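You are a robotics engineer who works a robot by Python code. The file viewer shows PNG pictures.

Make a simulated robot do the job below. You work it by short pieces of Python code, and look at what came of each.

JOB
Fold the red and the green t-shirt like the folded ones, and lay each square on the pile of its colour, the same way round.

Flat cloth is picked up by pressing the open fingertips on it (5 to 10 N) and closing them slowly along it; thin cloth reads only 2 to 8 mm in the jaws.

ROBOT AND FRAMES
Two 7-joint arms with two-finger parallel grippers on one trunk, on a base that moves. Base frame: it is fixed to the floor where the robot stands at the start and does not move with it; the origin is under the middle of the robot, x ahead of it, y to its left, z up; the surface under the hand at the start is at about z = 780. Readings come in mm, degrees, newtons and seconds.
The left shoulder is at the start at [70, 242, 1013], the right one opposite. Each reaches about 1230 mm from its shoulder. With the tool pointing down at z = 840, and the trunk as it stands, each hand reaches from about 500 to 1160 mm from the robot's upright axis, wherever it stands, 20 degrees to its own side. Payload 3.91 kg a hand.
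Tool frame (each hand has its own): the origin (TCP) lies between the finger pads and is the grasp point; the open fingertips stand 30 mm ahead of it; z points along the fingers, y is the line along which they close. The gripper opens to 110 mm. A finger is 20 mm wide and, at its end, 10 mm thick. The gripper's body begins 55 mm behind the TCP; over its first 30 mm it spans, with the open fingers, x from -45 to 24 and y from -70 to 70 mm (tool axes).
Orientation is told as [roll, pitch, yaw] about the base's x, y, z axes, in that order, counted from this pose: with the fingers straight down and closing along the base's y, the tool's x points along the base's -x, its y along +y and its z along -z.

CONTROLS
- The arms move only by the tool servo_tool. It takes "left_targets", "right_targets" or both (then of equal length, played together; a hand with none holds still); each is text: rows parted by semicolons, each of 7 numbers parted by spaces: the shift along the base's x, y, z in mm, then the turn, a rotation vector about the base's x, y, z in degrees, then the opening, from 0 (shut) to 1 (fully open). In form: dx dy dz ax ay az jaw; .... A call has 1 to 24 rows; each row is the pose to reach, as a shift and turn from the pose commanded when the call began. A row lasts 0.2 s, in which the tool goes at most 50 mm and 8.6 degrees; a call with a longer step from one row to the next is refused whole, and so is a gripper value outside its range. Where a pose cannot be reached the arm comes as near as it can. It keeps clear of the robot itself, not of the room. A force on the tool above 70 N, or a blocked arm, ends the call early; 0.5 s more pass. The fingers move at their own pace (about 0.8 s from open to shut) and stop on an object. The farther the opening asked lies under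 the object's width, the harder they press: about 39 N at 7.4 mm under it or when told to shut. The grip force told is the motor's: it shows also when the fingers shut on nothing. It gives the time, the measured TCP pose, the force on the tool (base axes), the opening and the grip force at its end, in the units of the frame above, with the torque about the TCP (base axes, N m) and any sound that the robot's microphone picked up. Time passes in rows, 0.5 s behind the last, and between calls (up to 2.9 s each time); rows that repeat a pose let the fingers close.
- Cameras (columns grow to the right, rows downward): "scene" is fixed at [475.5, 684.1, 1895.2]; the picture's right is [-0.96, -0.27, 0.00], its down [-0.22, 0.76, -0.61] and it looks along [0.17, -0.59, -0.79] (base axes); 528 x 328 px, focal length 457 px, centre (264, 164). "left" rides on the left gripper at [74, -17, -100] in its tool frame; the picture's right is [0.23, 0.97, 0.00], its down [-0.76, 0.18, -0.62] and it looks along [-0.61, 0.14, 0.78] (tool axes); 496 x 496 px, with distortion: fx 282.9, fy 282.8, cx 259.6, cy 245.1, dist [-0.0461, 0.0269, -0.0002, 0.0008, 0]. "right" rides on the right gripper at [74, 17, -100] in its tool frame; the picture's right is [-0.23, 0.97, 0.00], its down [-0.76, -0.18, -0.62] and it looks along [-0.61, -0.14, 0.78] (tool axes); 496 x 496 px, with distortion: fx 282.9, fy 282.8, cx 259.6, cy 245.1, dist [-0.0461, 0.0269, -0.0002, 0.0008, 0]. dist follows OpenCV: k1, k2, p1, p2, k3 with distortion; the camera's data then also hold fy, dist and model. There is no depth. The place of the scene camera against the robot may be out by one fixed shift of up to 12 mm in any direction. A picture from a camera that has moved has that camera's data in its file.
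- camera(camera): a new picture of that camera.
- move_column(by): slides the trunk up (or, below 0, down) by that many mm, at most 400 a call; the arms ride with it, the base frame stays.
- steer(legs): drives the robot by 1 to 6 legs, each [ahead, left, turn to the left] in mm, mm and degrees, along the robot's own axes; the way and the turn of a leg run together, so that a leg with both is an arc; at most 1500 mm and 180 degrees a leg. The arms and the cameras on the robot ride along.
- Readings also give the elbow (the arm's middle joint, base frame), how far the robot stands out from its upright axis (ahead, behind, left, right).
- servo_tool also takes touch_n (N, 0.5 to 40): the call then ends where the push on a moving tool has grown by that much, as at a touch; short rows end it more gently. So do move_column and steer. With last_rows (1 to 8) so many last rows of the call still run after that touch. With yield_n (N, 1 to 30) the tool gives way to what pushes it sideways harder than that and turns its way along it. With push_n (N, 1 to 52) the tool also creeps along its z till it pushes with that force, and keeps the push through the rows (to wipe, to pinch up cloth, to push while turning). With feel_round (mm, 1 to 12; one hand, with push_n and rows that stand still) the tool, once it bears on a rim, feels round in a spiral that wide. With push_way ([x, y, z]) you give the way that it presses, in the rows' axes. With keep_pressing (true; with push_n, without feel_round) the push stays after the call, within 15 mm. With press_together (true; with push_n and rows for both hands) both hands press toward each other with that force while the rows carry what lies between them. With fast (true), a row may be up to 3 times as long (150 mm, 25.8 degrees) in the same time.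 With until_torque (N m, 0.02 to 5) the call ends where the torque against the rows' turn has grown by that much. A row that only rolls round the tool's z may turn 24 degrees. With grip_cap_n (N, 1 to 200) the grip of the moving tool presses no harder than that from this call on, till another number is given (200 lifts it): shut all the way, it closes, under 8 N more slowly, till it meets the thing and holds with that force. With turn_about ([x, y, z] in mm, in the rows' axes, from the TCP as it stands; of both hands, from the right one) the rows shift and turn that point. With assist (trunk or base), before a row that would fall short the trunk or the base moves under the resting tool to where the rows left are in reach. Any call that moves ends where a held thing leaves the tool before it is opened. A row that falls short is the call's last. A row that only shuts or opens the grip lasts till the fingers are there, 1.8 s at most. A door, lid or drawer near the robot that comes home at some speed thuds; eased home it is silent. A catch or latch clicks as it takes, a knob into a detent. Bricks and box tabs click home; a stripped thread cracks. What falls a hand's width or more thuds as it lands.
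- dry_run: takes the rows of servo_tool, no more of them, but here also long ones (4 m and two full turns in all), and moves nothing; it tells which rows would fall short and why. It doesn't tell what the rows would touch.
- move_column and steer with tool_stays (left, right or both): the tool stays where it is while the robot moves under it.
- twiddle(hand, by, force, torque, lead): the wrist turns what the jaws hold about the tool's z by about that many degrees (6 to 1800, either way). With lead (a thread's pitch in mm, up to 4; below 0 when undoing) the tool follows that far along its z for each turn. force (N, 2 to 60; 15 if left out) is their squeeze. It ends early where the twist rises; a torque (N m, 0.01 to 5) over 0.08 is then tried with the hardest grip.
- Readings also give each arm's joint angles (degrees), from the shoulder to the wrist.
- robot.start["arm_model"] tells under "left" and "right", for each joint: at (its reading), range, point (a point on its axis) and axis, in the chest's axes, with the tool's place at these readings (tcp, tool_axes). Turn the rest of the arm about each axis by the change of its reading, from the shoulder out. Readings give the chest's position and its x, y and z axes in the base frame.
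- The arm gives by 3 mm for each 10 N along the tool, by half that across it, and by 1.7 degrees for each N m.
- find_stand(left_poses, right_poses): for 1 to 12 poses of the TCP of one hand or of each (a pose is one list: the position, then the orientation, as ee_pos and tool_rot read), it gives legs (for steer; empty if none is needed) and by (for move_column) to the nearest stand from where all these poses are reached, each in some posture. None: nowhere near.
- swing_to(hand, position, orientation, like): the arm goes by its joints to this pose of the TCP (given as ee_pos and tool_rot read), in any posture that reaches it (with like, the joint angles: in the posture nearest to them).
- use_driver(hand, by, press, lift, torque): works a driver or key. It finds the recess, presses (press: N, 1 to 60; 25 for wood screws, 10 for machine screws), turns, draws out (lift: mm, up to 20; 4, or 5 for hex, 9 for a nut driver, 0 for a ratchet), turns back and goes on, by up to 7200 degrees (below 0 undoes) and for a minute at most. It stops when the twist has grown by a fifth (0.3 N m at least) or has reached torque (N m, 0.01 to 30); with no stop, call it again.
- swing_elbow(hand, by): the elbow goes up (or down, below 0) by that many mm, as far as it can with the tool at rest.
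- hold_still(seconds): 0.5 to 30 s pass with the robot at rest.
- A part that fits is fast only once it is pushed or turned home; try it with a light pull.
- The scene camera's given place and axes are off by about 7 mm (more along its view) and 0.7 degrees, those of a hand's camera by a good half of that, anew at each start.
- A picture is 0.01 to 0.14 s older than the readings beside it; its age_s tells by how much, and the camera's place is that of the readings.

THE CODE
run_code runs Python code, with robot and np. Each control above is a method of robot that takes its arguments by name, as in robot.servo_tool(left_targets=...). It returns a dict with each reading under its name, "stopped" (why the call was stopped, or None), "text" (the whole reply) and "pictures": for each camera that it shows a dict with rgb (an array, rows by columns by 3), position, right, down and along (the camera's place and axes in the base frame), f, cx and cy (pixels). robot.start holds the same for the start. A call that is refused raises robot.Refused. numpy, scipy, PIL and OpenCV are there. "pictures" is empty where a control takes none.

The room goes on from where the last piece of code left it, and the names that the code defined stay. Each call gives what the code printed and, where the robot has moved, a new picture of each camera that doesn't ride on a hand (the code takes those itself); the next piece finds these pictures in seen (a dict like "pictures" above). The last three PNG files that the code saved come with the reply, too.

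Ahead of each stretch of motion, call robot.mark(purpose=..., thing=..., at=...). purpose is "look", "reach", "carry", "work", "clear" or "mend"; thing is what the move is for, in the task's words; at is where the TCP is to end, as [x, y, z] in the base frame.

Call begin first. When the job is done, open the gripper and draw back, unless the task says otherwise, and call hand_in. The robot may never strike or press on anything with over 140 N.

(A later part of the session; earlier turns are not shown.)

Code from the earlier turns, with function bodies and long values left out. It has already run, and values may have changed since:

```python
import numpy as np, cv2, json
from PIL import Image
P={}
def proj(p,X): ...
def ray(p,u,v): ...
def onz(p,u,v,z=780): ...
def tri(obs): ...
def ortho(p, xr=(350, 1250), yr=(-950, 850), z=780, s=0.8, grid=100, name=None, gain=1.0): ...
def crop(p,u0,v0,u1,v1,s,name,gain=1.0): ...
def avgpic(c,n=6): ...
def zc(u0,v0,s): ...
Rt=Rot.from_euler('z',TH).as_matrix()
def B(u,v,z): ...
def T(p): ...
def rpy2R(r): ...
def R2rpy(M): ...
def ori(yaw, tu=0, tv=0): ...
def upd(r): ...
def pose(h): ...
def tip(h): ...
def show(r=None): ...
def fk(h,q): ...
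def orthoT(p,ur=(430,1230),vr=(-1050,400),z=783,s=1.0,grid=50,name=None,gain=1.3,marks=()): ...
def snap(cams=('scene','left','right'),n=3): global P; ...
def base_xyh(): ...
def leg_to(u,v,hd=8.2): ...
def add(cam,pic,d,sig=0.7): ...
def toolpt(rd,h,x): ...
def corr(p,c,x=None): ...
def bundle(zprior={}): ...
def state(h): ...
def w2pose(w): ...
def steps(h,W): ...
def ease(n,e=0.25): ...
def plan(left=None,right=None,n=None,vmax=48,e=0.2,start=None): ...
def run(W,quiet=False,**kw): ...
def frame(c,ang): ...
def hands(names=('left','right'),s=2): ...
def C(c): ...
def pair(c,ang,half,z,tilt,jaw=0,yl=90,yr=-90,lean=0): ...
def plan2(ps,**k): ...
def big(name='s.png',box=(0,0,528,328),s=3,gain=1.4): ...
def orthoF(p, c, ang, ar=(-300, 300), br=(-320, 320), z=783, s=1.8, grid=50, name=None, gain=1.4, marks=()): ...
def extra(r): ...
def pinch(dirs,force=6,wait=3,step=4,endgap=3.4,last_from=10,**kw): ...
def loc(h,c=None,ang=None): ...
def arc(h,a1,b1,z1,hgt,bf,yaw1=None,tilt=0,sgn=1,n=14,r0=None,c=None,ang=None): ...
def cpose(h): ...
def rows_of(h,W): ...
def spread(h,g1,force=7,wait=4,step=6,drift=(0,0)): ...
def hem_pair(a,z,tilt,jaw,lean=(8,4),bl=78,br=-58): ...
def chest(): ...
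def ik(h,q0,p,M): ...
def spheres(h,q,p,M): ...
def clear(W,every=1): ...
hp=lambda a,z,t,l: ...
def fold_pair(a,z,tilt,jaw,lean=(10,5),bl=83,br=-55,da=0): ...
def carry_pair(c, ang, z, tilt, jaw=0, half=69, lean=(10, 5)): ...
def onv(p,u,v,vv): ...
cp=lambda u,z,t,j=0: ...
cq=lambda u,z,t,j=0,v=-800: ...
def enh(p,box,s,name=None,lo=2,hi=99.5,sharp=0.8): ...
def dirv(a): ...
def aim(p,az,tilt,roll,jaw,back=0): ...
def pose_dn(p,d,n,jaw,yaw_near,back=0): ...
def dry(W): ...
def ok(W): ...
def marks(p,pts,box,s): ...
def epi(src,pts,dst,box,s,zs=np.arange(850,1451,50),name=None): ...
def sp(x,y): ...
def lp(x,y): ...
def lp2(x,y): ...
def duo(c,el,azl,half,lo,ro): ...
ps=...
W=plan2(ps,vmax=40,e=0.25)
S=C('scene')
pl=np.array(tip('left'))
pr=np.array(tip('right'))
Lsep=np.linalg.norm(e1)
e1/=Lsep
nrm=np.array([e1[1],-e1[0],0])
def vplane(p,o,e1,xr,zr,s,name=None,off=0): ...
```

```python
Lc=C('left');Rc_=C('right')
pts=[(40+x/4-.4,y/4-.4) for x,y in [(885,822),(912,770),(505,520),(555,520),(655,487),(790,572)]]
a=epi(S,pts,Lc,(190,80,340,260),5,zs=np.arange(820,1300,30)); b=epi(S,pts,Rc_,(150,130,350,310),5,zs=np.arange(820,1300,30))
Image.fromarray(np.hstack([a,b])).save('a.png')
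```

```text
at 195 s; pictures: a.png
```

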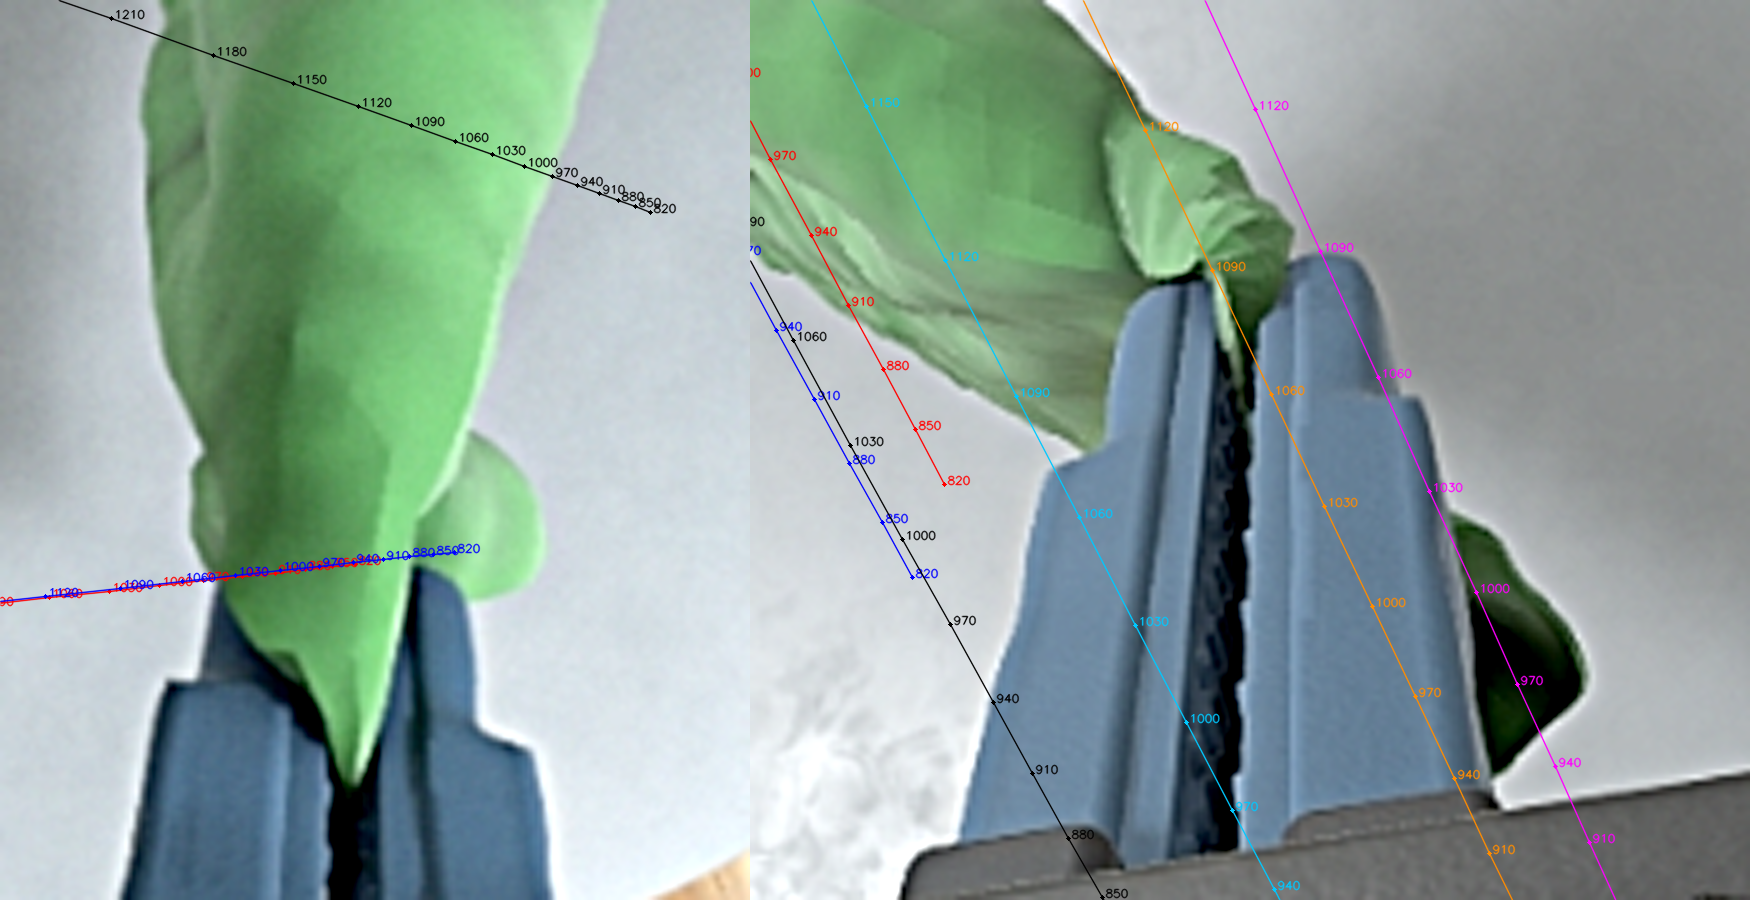

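```python
pts=[(190+x/5-.4,80+y/5-.4) for x,y in [(543,540),(470,435),(500,598),(195,500)]]
zs=np.arange(860,1330,30)
a=epi(Lc,pts,Rc_,(0,0,300,280),4,zs=zs); b=epi(Lc,pts,S,(200,70,340,210),8,zs=zs)
Image.fromarray(np.hstack([a,b])).save('a.png')
for z in (900,1000,1100,1200,1250): 
    X=T(onz(Lc,*pts[0],z)); print(z,((X-pr)@e1).round(),((X-pr)@nrm).round())
```

```text
900 271.0 -120.0
1000 308.0 -94.0
1100 345.0 -69.0
1200 381.0 -44.0
1250 400.0 -32.0
at 195 s; pictures: none, as the robot has not moved
```

View a.png

```text
The path a.png is not an absolute path, it should start with `/`. Maybe you meant /a.png?
```

```python
Image.fromarray(np.hstack([a,b])).save('c.png')
```

```text
at 195 s; pictures: none, as the robot has not moved
```

```python
import os
print(a.shape,b.shape,os.getcwd(),os.path.getsize('c.png'))
Image.fromarray(np.hstack([a,b])).resize((1740,840)).save('d.png')
```

```text
(1120, 1200, 3) (1120, 1120, 3) /workdir/runs/start0 2133922
at 195 s; pictures: d.png
```

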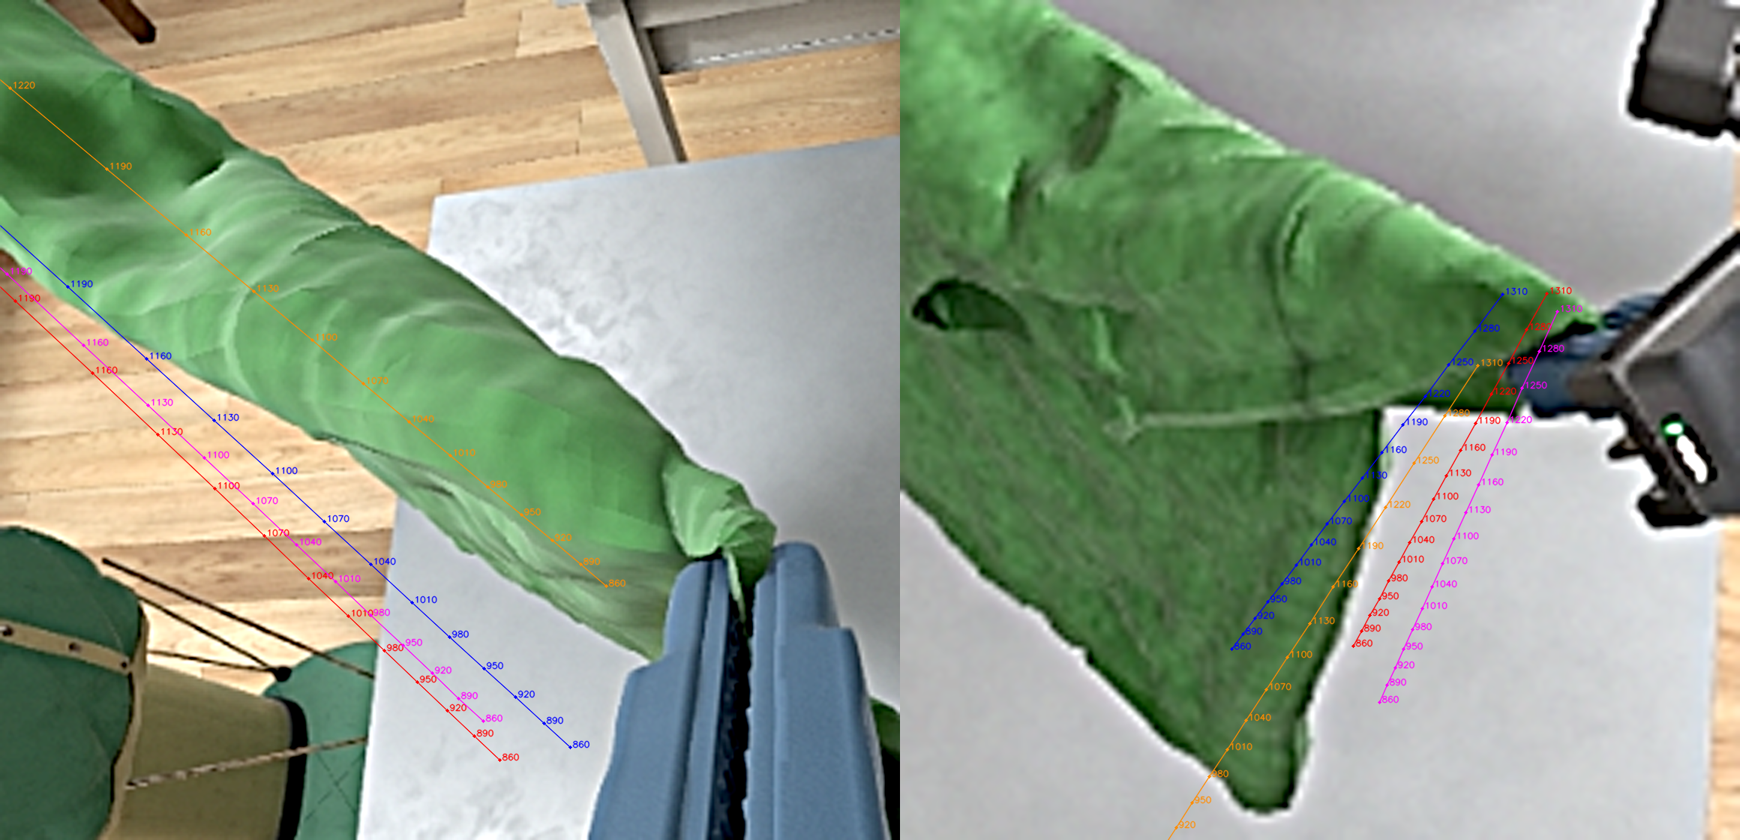

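```python
ps=[duo((742,110,1255),0,162,217,(-25,45,180),(85,58,-180)),
    duo((730,250,1190),0,175,217,(-15,42,180),(78,64,-180)),
    duo((725,215,1152),0,180,217,(-12,40,180),(82,62,-180)),
    duo((723,105,1105),0,184,217,(-8,38,180),(88,56,-180)),
    duo((723,-40,975),0,186,217,(-5,34,180),(95,48,-180)),
    duo((723,-150,865),0,187,217,(-2,32,180),(98,42,-180)),
    duo((723,-205,812),-1.5,187,217,(0,30,180),(100,40,-180))]
W1=plan2(ps[:2],vmax=36,e=0.3)
W2=plan2(ps[2:],vmax=42,e=0.12,start={'left':np.array(ps[1][0]),'right':np.array(ps[1][1])})
W={h:np.vstack([W1[h],W2[h]]) for h in W1}
print(len(W1['left']),len(W2['left']),np.linalg.norm(W['left'][:,:3]-W['right'][:,:3],axis=1).round(),clear(W,3)); ok(W)
```

```text
15 18 [434. 433. 433. 434. 434. 435. 435. 434. 433. 433. 433. 433. 434. 434.
 434. 434. 434. 434. 434. 434. 434. 434. 434. 434. 434. 434. 434. 434.
 434. 434. 434. 434. 434.] [(354, 14, 14), (354, 14, 14), (354, 14, 14), (354, 14, 14), (354, 14, 14), (354, 14, 14), (354, 48, 24), (313, 40, 18), (246, 41, 17), (187, 41, 17), (139, 13, 17)]
every row is in reach
at 195 s; pictures: scene
```

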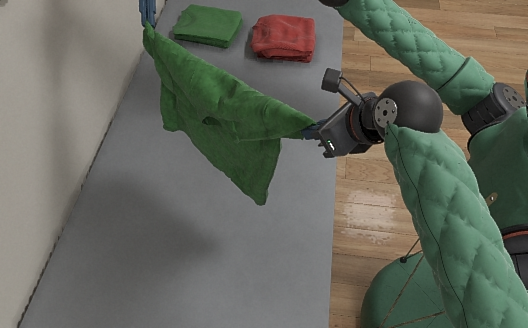

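```python
robot.mark(purpose='work',thing='green t-shirt: lay it flat, face down',at=[float(x) for x in w2pose(ps[-1][0])[0]])
r=run(W1,quiet=True)
if not r['stopped']:
    sA=robot.camera(camera='scene')['pictures']['scene']
    r=run(W2)
hands(); Image.fromarray(np.hstack([enh(sA,(0,60,330,328),2.5),enh(P['scene'],(70,60,400,328),2.5)])).save('s.png')
```

```text
stopped: None t 203.8
left tip(u,v,z) [ 507.4 -232.3  806.4] rot [0.0, 30.0, -172.0] F [-0.3, 0.6, -0.7] gap 2.5 gf 39.3 q [120.2, 1.3, -112.0, 128.3, -104.5, 72.9, 128.9]
right tip(u,v,z) [ 938.8 -177.2  818. ] rot [0.0, 40.1, -71.9] F [0.1, -0.1, 0.2] gap 2.5 gf 27.8 q [94.7, 35.2, -100.0, 72.4, -46.4, 68.1, -72.7]
  > left joints allow a turn about the tool's z of: [300.0, -50.0]
  > right joints allow a turn about the tool's z of: [270.0, -100.0]
at 204 s; pictures: scene, hands.png, s.png
```

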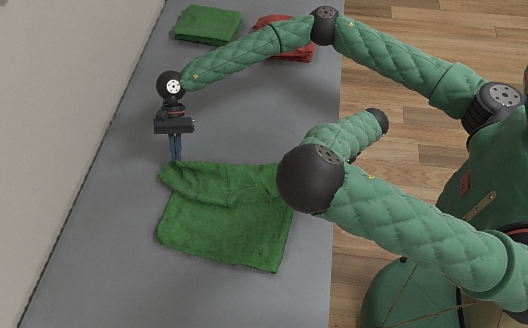

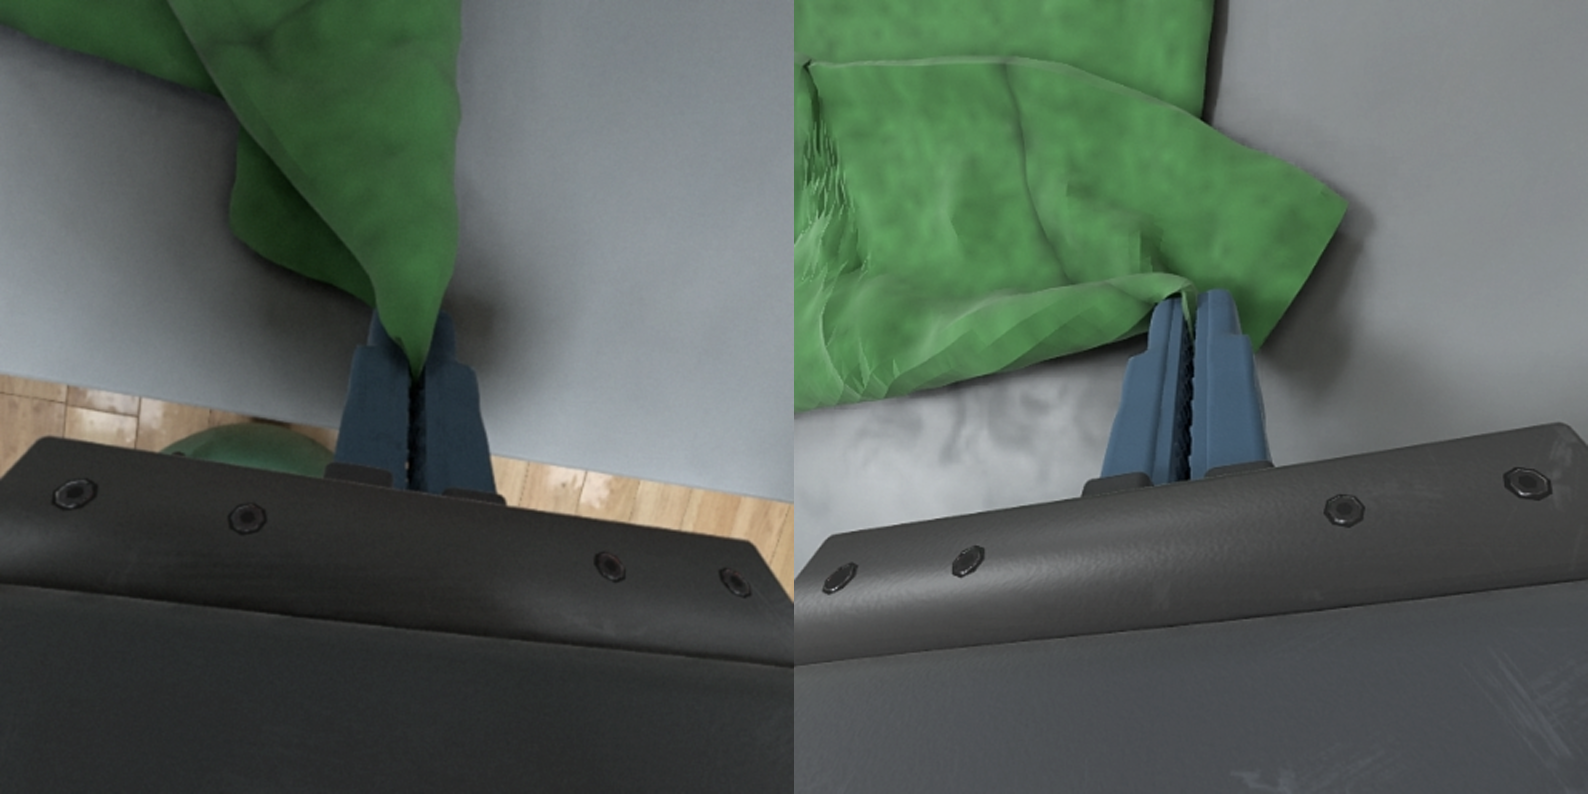

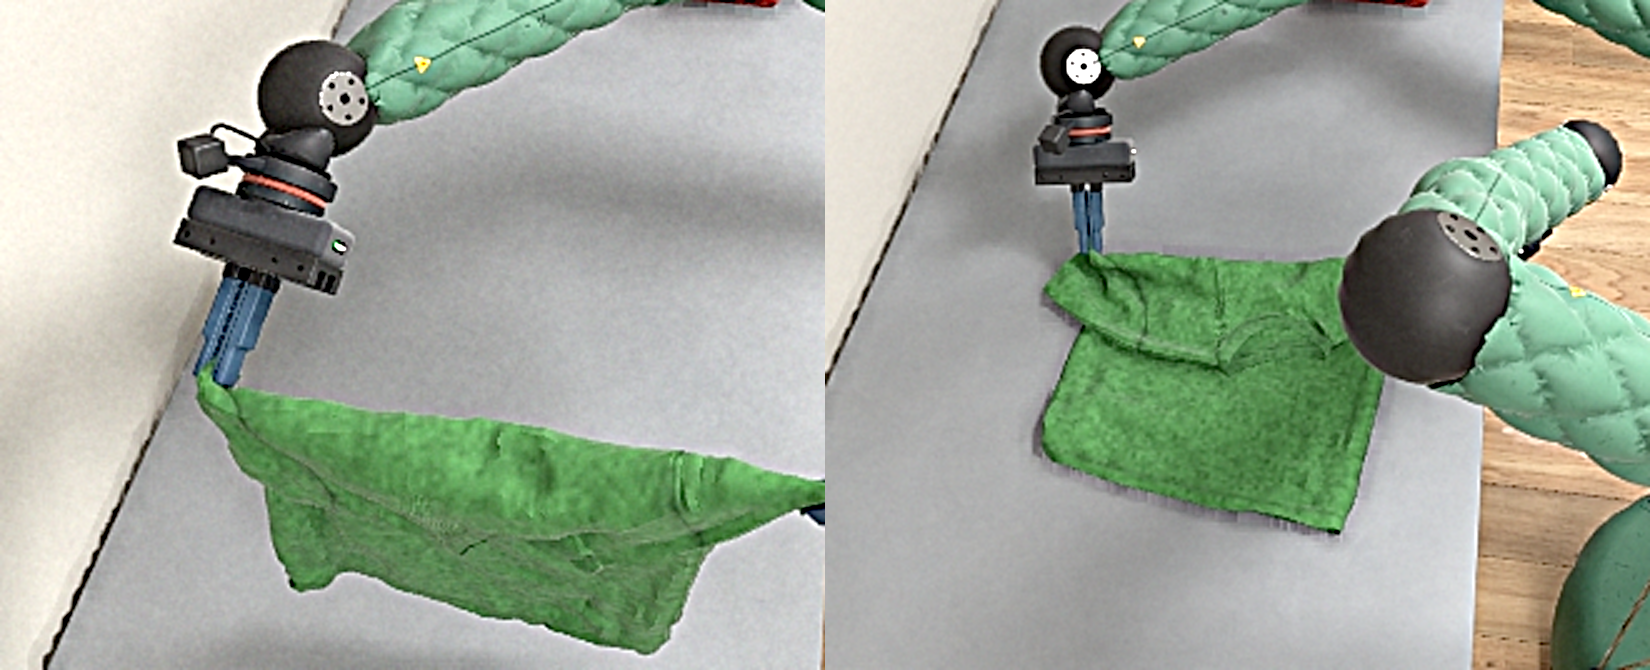

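```python
snap(n=8); S=C('scene'); Rc_=C('right'); Lc=C('left')
a=orthoT(S,ur=(460,1060),vr=(-300,280),z=790,s=1.6,gain=1.6); b=orthoT(Rc_,ur=(700,1060),vr=(-260,100),z=795,s=2.6667,gain=1.3)
Image.fromarray(np.hstack([a[:960],b[:960]])).save('a.png'); print(a.shape,b.shape)
enh(S,(145,150,305,280),7,'b.png');
```

```text
(960, 928, 3) (960, 960, 3)
at 204 s; pictures: a.png, b.png
```

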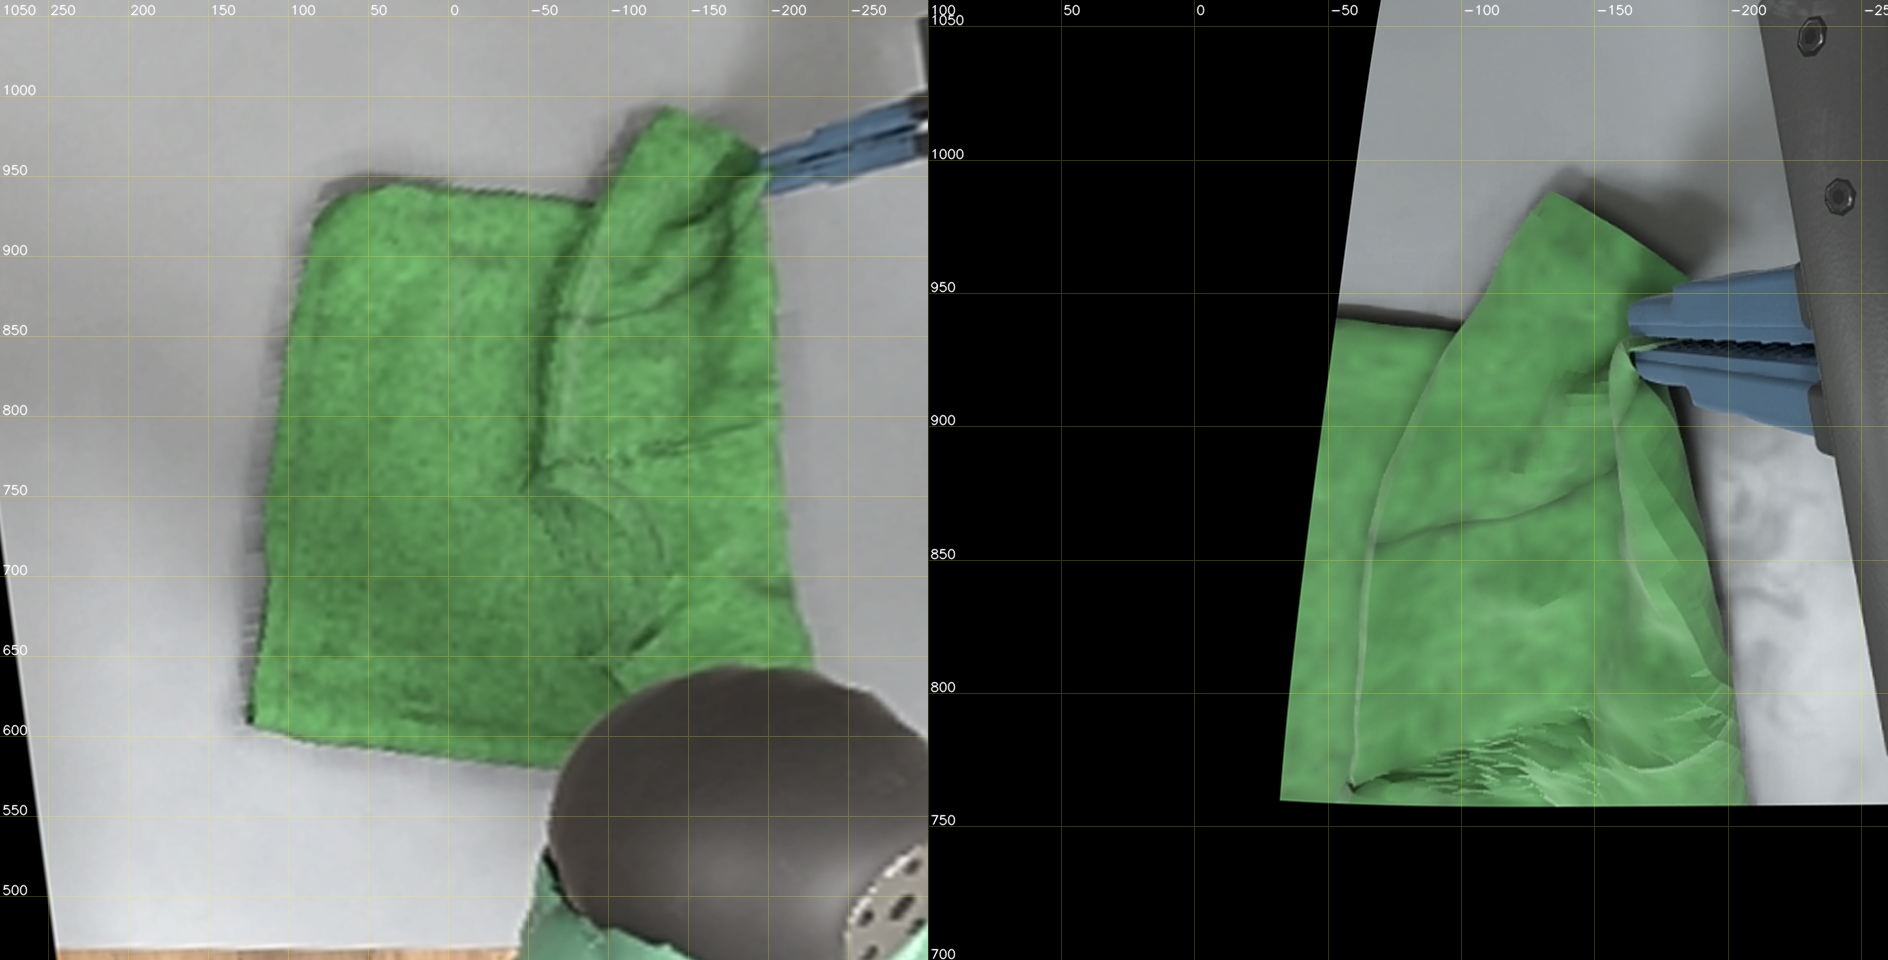

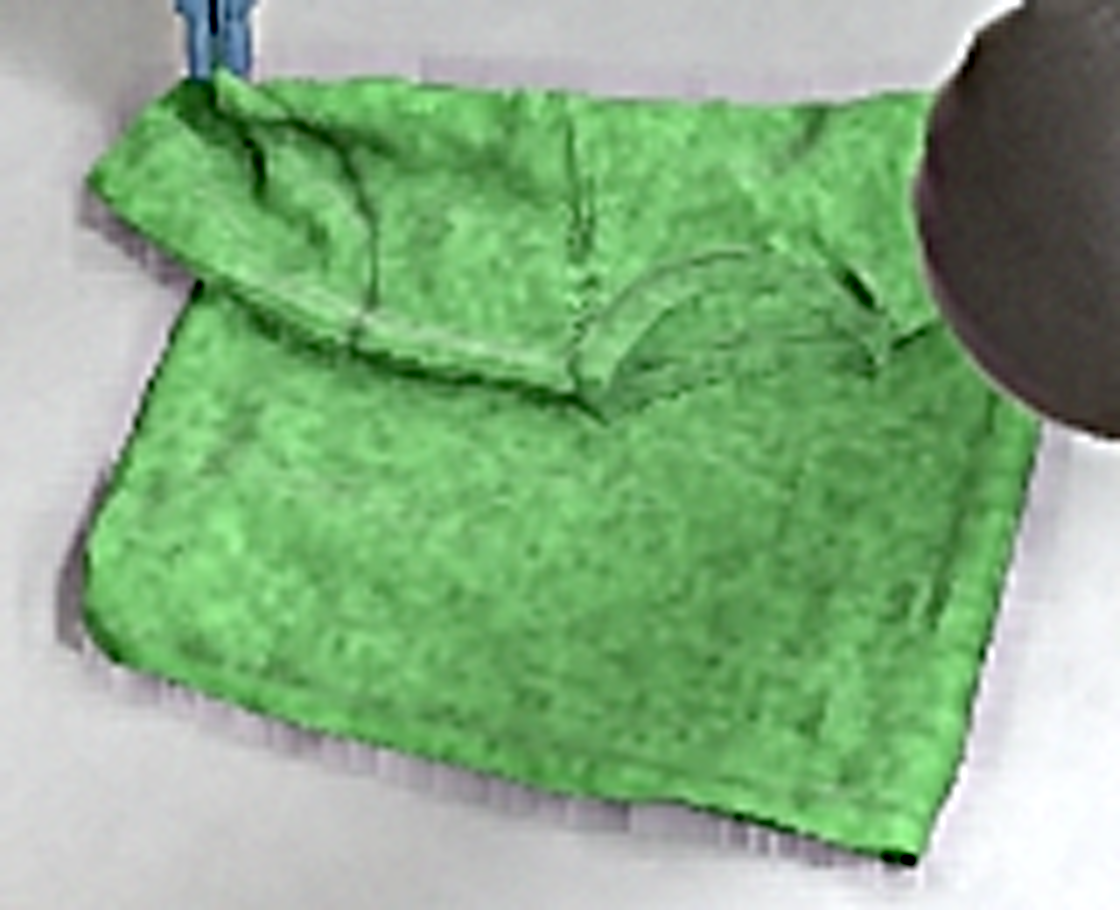

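```python
sl=state('left'); sr=state('right')
Lw=[[sl[0],sl[1],sl[2]+1,*sl[3:6],20],[sl[0]-12,sl[1],sl[2]+28,*sl[3:6],28],[530,-195,890,188,22,0,30],[600,-125,895,200,12,0,30],[618,-110,875,205,10,0,30]]
Rw=[[sr[0],sr[1],sr[2]+1,*sr[3:6],20],[sr[0]+2,sr[1]-18,sr[2]+24,*sr[3:6],28],[915,-165,885,-115,-6,25,30],[835,-85,893,-168,-5,5,30],[805,-64,875,-186,-5,0,30]]
Wa=plan(left=Lw[:1],right=Rw[:1],n=2,e=0.01)
Wb=plan(left=Lw[1:],right=Rw[1:],start={'left':np.array(Lw[0]),'right':np.array(Rw[0])},e=0.15)
W={h:np.vstack([Wa[h],Wb[h]]) for h in Wa}; print(len(W['left']),clear(W,3))
if ok(W):
    robot.mark(purpose='reach',thing='green t-shirt, flopped shoulders',at=[float(x) for x in w2pose(Rw[-1])[0]])
    r=run(W); hands()
```

```text
23 [(120, 13, 17), (116, 13, 17), (138, 13, 17), (164, 13, 18), (187, 13, 18), (163, 13, 6), (115, 13, 7), (76, 45, 44)]
every row is in reach
stopped: None t 219.7
left tip(u,v,z) [ 618.2 -109.   875.1] rot [3.9, 9.0, -146.5] F [0.0, 0.2, -0.6] gap 28.5 gf 0.1 q [117.8, 23.4, -108.8, 119.7, -81.4, 72.5, 116.9]
right tip(u,v,z) [804.8 -64.4 875.6] rot [0.5, -4.9, -177.6] F [0.2, 0.2, 0.1] gap 28.5 gf 0.1 q [121.9, 18.1, -126.0, 90.5, -53.7, 70.7, 60.9]
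  > left joints allow a turn about the tool's z of: [280.0, -80.0]
  > right joints allow a turn about the tool's z of: [120.0, -240.0]
at 220 s; pictures: scene, hands.png
```

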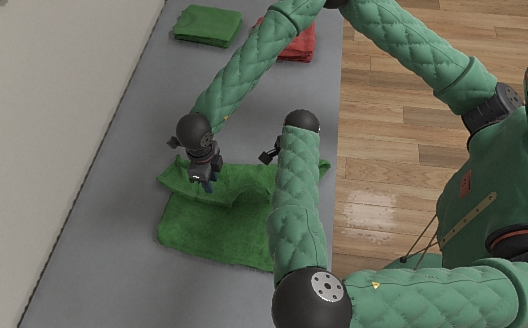

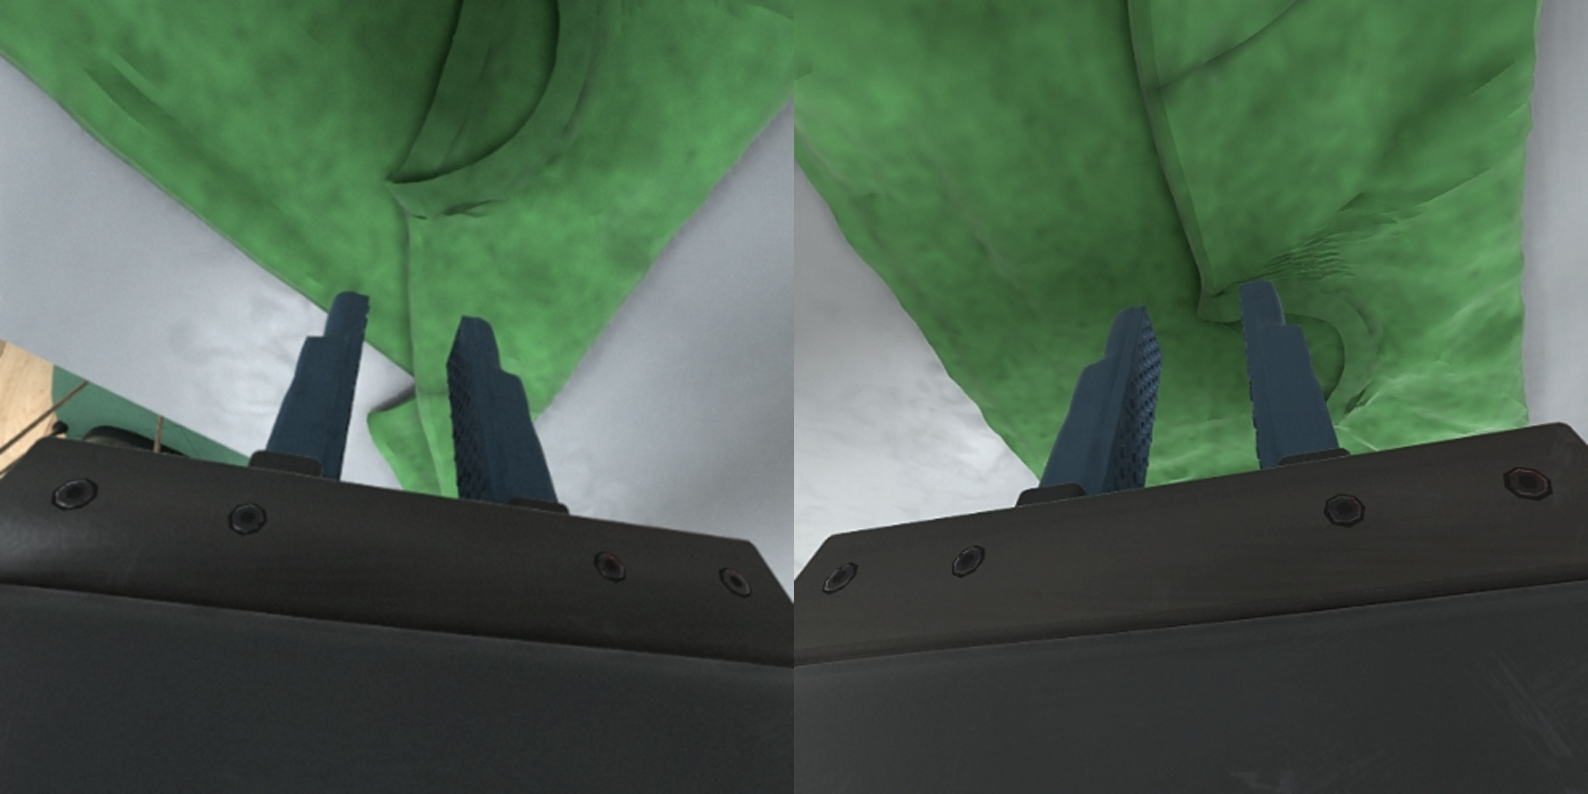

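```python
Rprev=Rc_
snap(n=6); S=C('scene'); Rc_=C('right'); Lc=C('left')
print('far collar tip',*[ (T(X).round(1),np.round(e,1)) for X,e in [tri([(Rc_,(1213-794)/1.6,294/1.6),(Rprev,(810-794)/1.6,66/1.6)])]])
print('armhole seam end',*[ (T(X).round(1),np.round(e,1)) for X,e in [tri([(Rc_,(1153-794)/1.6,90/1.6),(Rprev,(1005-794)/1.6,62/1.6)])]])
a=orthoT(Lc,ur=(540,780),vr=(-220,0),z=787,s=4,gain=2.0,grid=20); b=orthoT(Rc_,ur=(660,900),vr=(-220,0),z=795,s=4,gain=2.0,grid=20)
Image.fromarray(np.hstack([a,b])).save('a.png')
```

```text
far collar tip (array([764.7, -60.1, 794.7]), array([1.2, 1.2]))
armhole seam end (array([855.2, -66.9, 794.1]), array([0.5, 0.5]))
at 220 s; pictures: a.png
```

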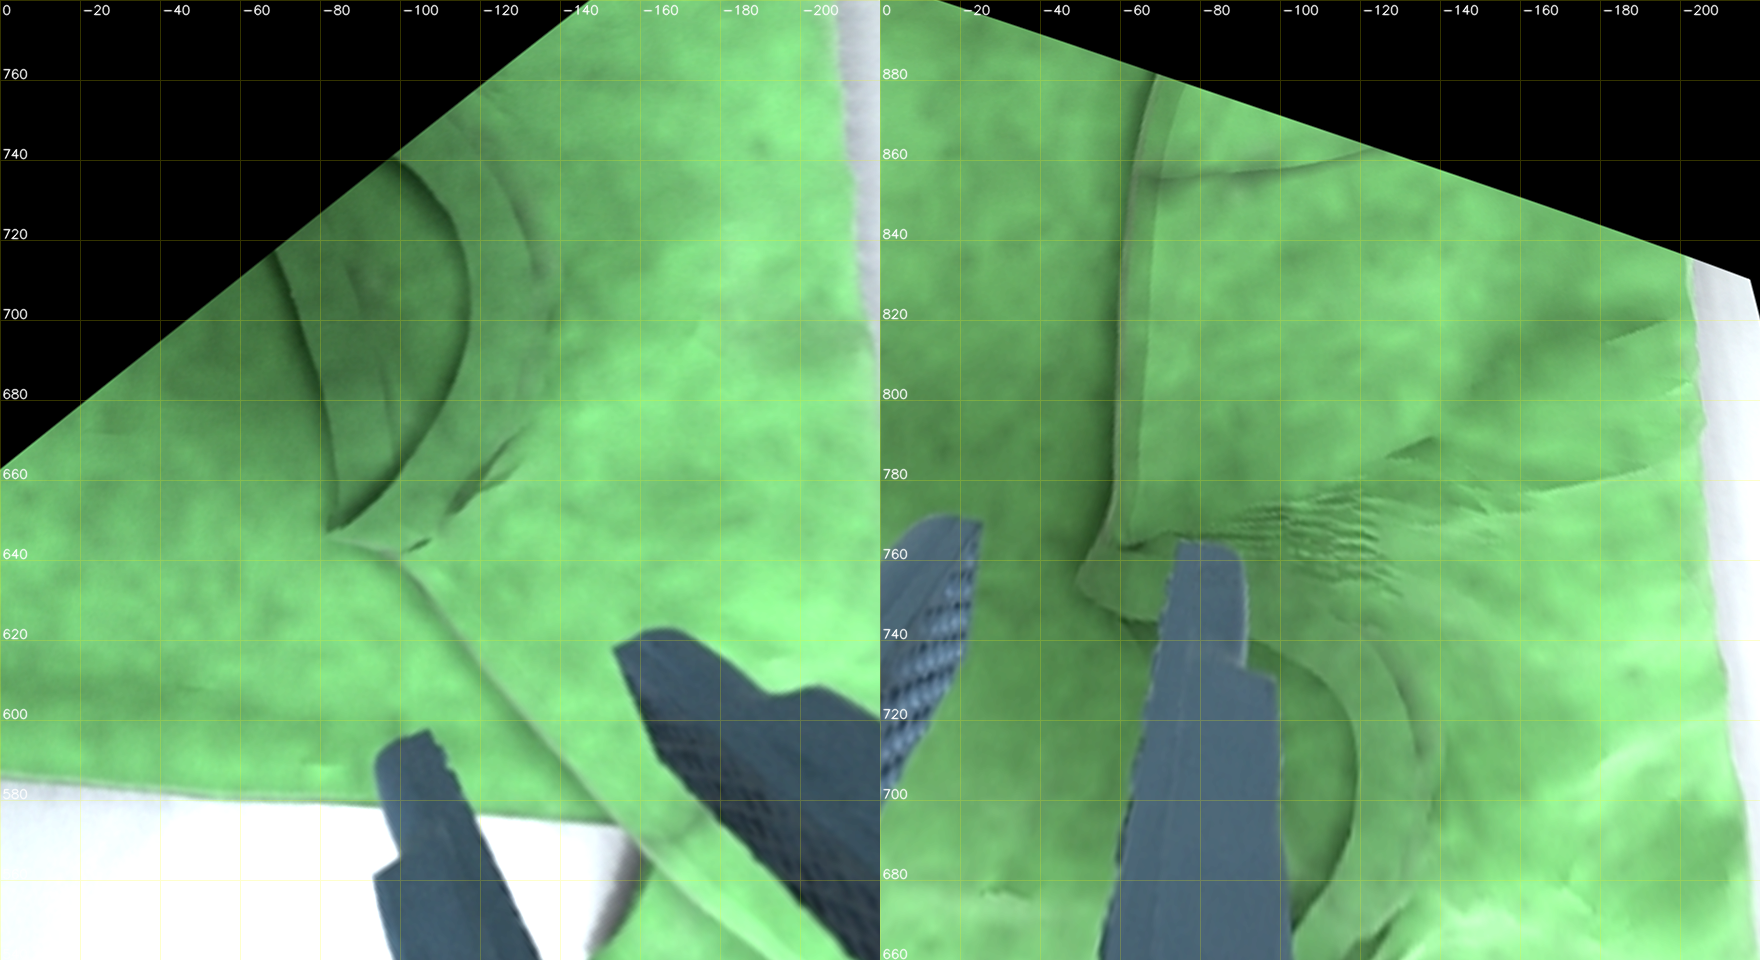

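```python
def edge_pose(e,az_in,gap,out,z,tin,lean,yaw_near):
    """e: point on the edge; az_in: inward way; out: outer finger's face this far outside; tin: fingers point inward (+) ; lean: (az,deg)"""
    n=dirv(az_in); c=np.array(e,float)+n*(gap/2-out); yaw=az_in-90; yaw+=180*round((yaw_near-yaw)/180)
    t=tin*n+lean[1]*dirv(lean[0]); return [*c,z,yaw,*t,gap]
gl=edge_pose((622,-115),-49,29,4,788.5,-2,(41,8),205); gr=edge_pose((792,-59),-92,29,4,788.5,-3,(178,4),-186)
print(gl,gr)
up=lambda w,dz:[w[0],w[1],w[2]+dz,*w[3:]]
W=plan(left=[up(gl,30),gl],right=[up(gr,30),gr],vmax=25,e=0.3); print(len(W['left']),clear(W,2))
if ok(W):
    robot.mark(purpose='reach',thing='green t-shirt, flopped shoulders',at=[float(x) for x in w2pose(gr)[0]])
    r=run(W); hands()
```

```text
[np.float64(628.8886198044004), np.float64(-122.9244505923391), 788.5, 221, np.float64(4.725558583801162), np.float64(6.7578913923696025), 29] [np.float64(791.6335552846238), np.float64(-69.49360368370051), 788.5, -182, np.float64(-3.89286481796888), np.float64(3.1377704678672917), 29]
5 [(63, 45, 44), (46, 13, 9), (48, 45, 44)]
every row is in reach
stopped: None t 221.2
left tip(u,v,z) [ 628.7 -123.5  788.6] rot [-1.9, 7.8, -130.5] F [0.2, 0.5, -0.4] gap 28.5 gf 0.1 q [113.2, 17.2, -114.3, 114.3, -80.9, 72.7, 132.3]
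right tip(u,v,z) [791.3 -69.9 788.4] rot [-2.8, -4.0, -174.1] F [0.4, 0.3, 0.1] gap 28.5 gf 0.0 q [117.3, 19.7, -127.9, 94.8, -58.7, 61.9, 60.3]
  > left joints allow a turn about the tool's z of: [300.0, -40.0]
  > right joints allow a turn about the tool's z of: [120.0, -240.0]
at 221 s; pictures: scene, hands.png
```

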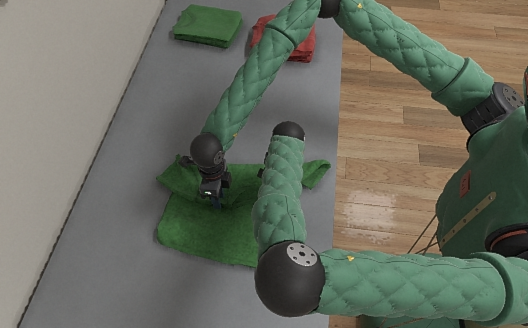

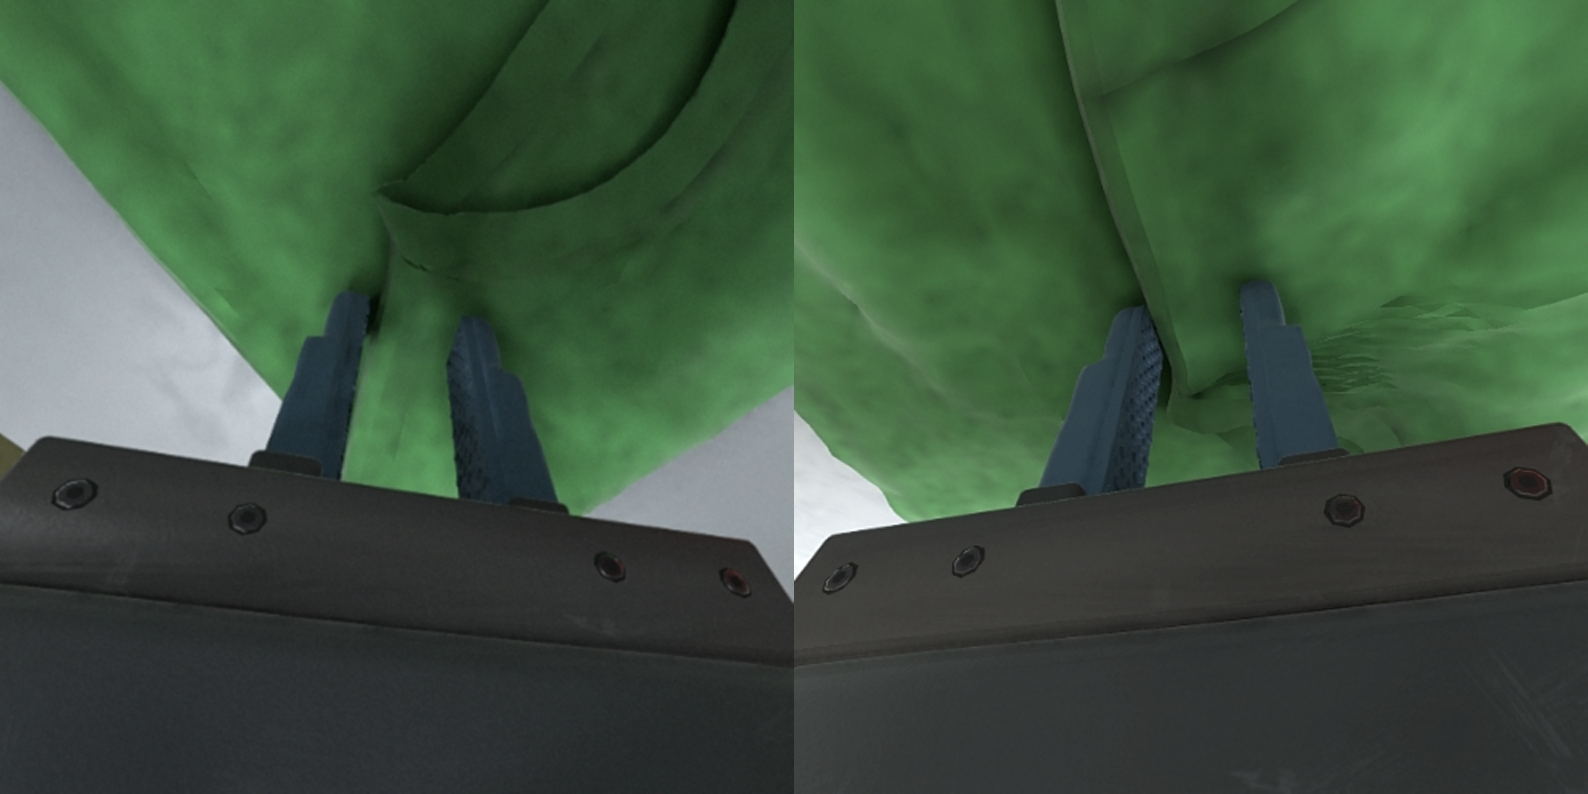

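```python
r=pinch({'left':dirv(-49)*0.9,'right':dirv(-92)*0.9},force=4,wait=4); hands()
```

```text
stopped: None t 223.6
left tip(u,v,z) [ 636.5 -130.9  785.3] rot [-2.0, 7.9, -130.6] F [-1.0, 1.4, 4.6] gap 2.5 gf 16.0 q [112.6, 16.3, -114.2, 112.7, -80.9, 72.9, 131.6]
right tip(u,v,z) [790.9 -80.2 785.1] rot [-2.9, -4.0, -173.6] F [-0.6, 1.5, 4.6] gap 3.7 gf 31.1 q [117.2, 20.7, -128.1, 95.2, -59.2, 61.9, 59.4]
at 224 s; pictures: scene, hands.png
```

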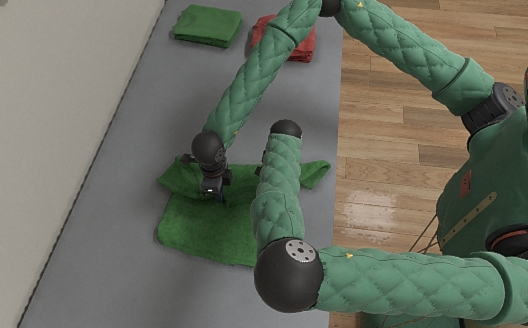

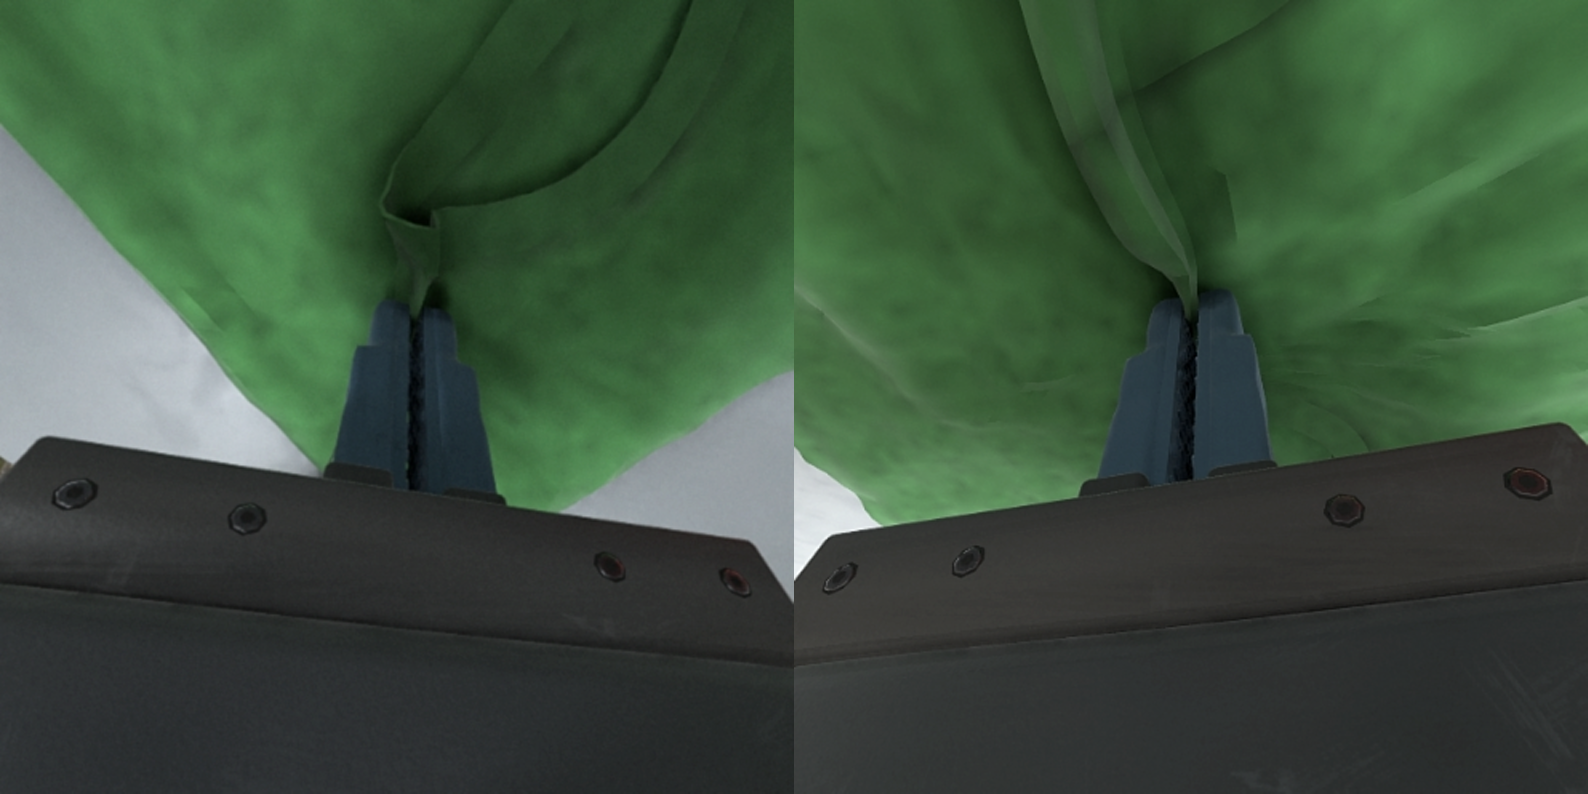

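```python
nn=np.array([-0.124,0.992])
def flip_wp(s,d,yaw1,lean0,lean1,ts,hs,tl,extra_):
    out=[]
    for t,h,ti in zip(ts,hs,tl):
        p=s[:2]-nn*(2*d+extra_)*t; k=min(1,t*1.05); yaw=s[3]+(yaw1-s[3])*k
        cl=dirv(yaw+90); cl=cl if cl[1]>0 else -cl; ed=np.array([cl[1],-cl[0]])
        tt=ti*cl+(lean0+(lean1-lean0)*k)*ed
        out.append([*p,s[2]+h,yaw,*tt,0])
    return out
sl=state('left'); sr=state('right')
ts=[0.04,0.2,0.45,0.7,0.9,1.0]; tl=[0,3,10,22,31,35]
Lw=flip_wp(sl,92,160,8,8,ts,[22,56,74,58,24,8],tl,22); Rw=flip_wp(sr,124,-168,-4,-4,ts,[24,68,95,72,27,8],tl,20)
W=plan(left=Lw,right=Rw,vmax=28,e=0.25); print(np.round(Lw[-1]),np.round(Rw[-1]),len(W['left']),np.linalg.norm(W['left'][:,:3]-W['right'][:,:3],axis=1).round(),clear(W,2)); ok(W)
```

```text
[ 662. -335.  793.  160.   19.   30.    0.] [ 824. -346.  793. -168.  -11.   33.    0.] 17 [162. 162. 162. 161. 161. 161. 161. 161. 161. 161. 161. 161. 161. 161.
 162. 162. 162.] [(41, 45, 44), (40, 45, 44), (31, 45, 44), (25, 45, 44), (22, 45, 44), (31, 45, 44), (47, 45, 44), (62, 45, 44), (64, 13, 7)]
every row is in reach
at 224 s; pictures: scene
```

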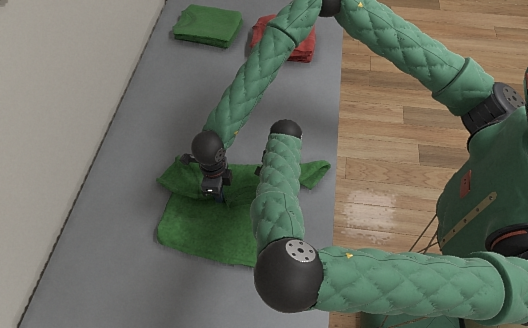

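```python
robot.mark(purpose='work',thing='green t-shirt: turn the shoulder part out flat',at=[float(x) for x in w2pose(Rw[-1])[0]])
r=run(W); hands()
```

```text
stopped: None t 228.4
left tip(u,v,z) [ 662.  -336.6  793.1] rot [-34.9, 7.6, 165.9] F [0.1, 1.2, -0.5] gap 2.5 gf 16.9 q [112.2, -14.8, -114.6, 86.8, -82.9, 93.7, 74.4]
right tip(u,v,z) [ 824.1 -346.7  793.5] rot [-35.2, -4.0, -158.7] F [0.2, 0.2, 0.1] gap 3.4 gf 30.2 q [106.0, 50.9, -116.9, 87.7, -43.2, 70.0, 10.7]
  > left joints allow a turn about the tool's z of: [240.0, -100.0]
  > right joints allow a turn about the tool's z of: [170.0, -190.0]
at 228 s; pictures: scene, hands.png
```

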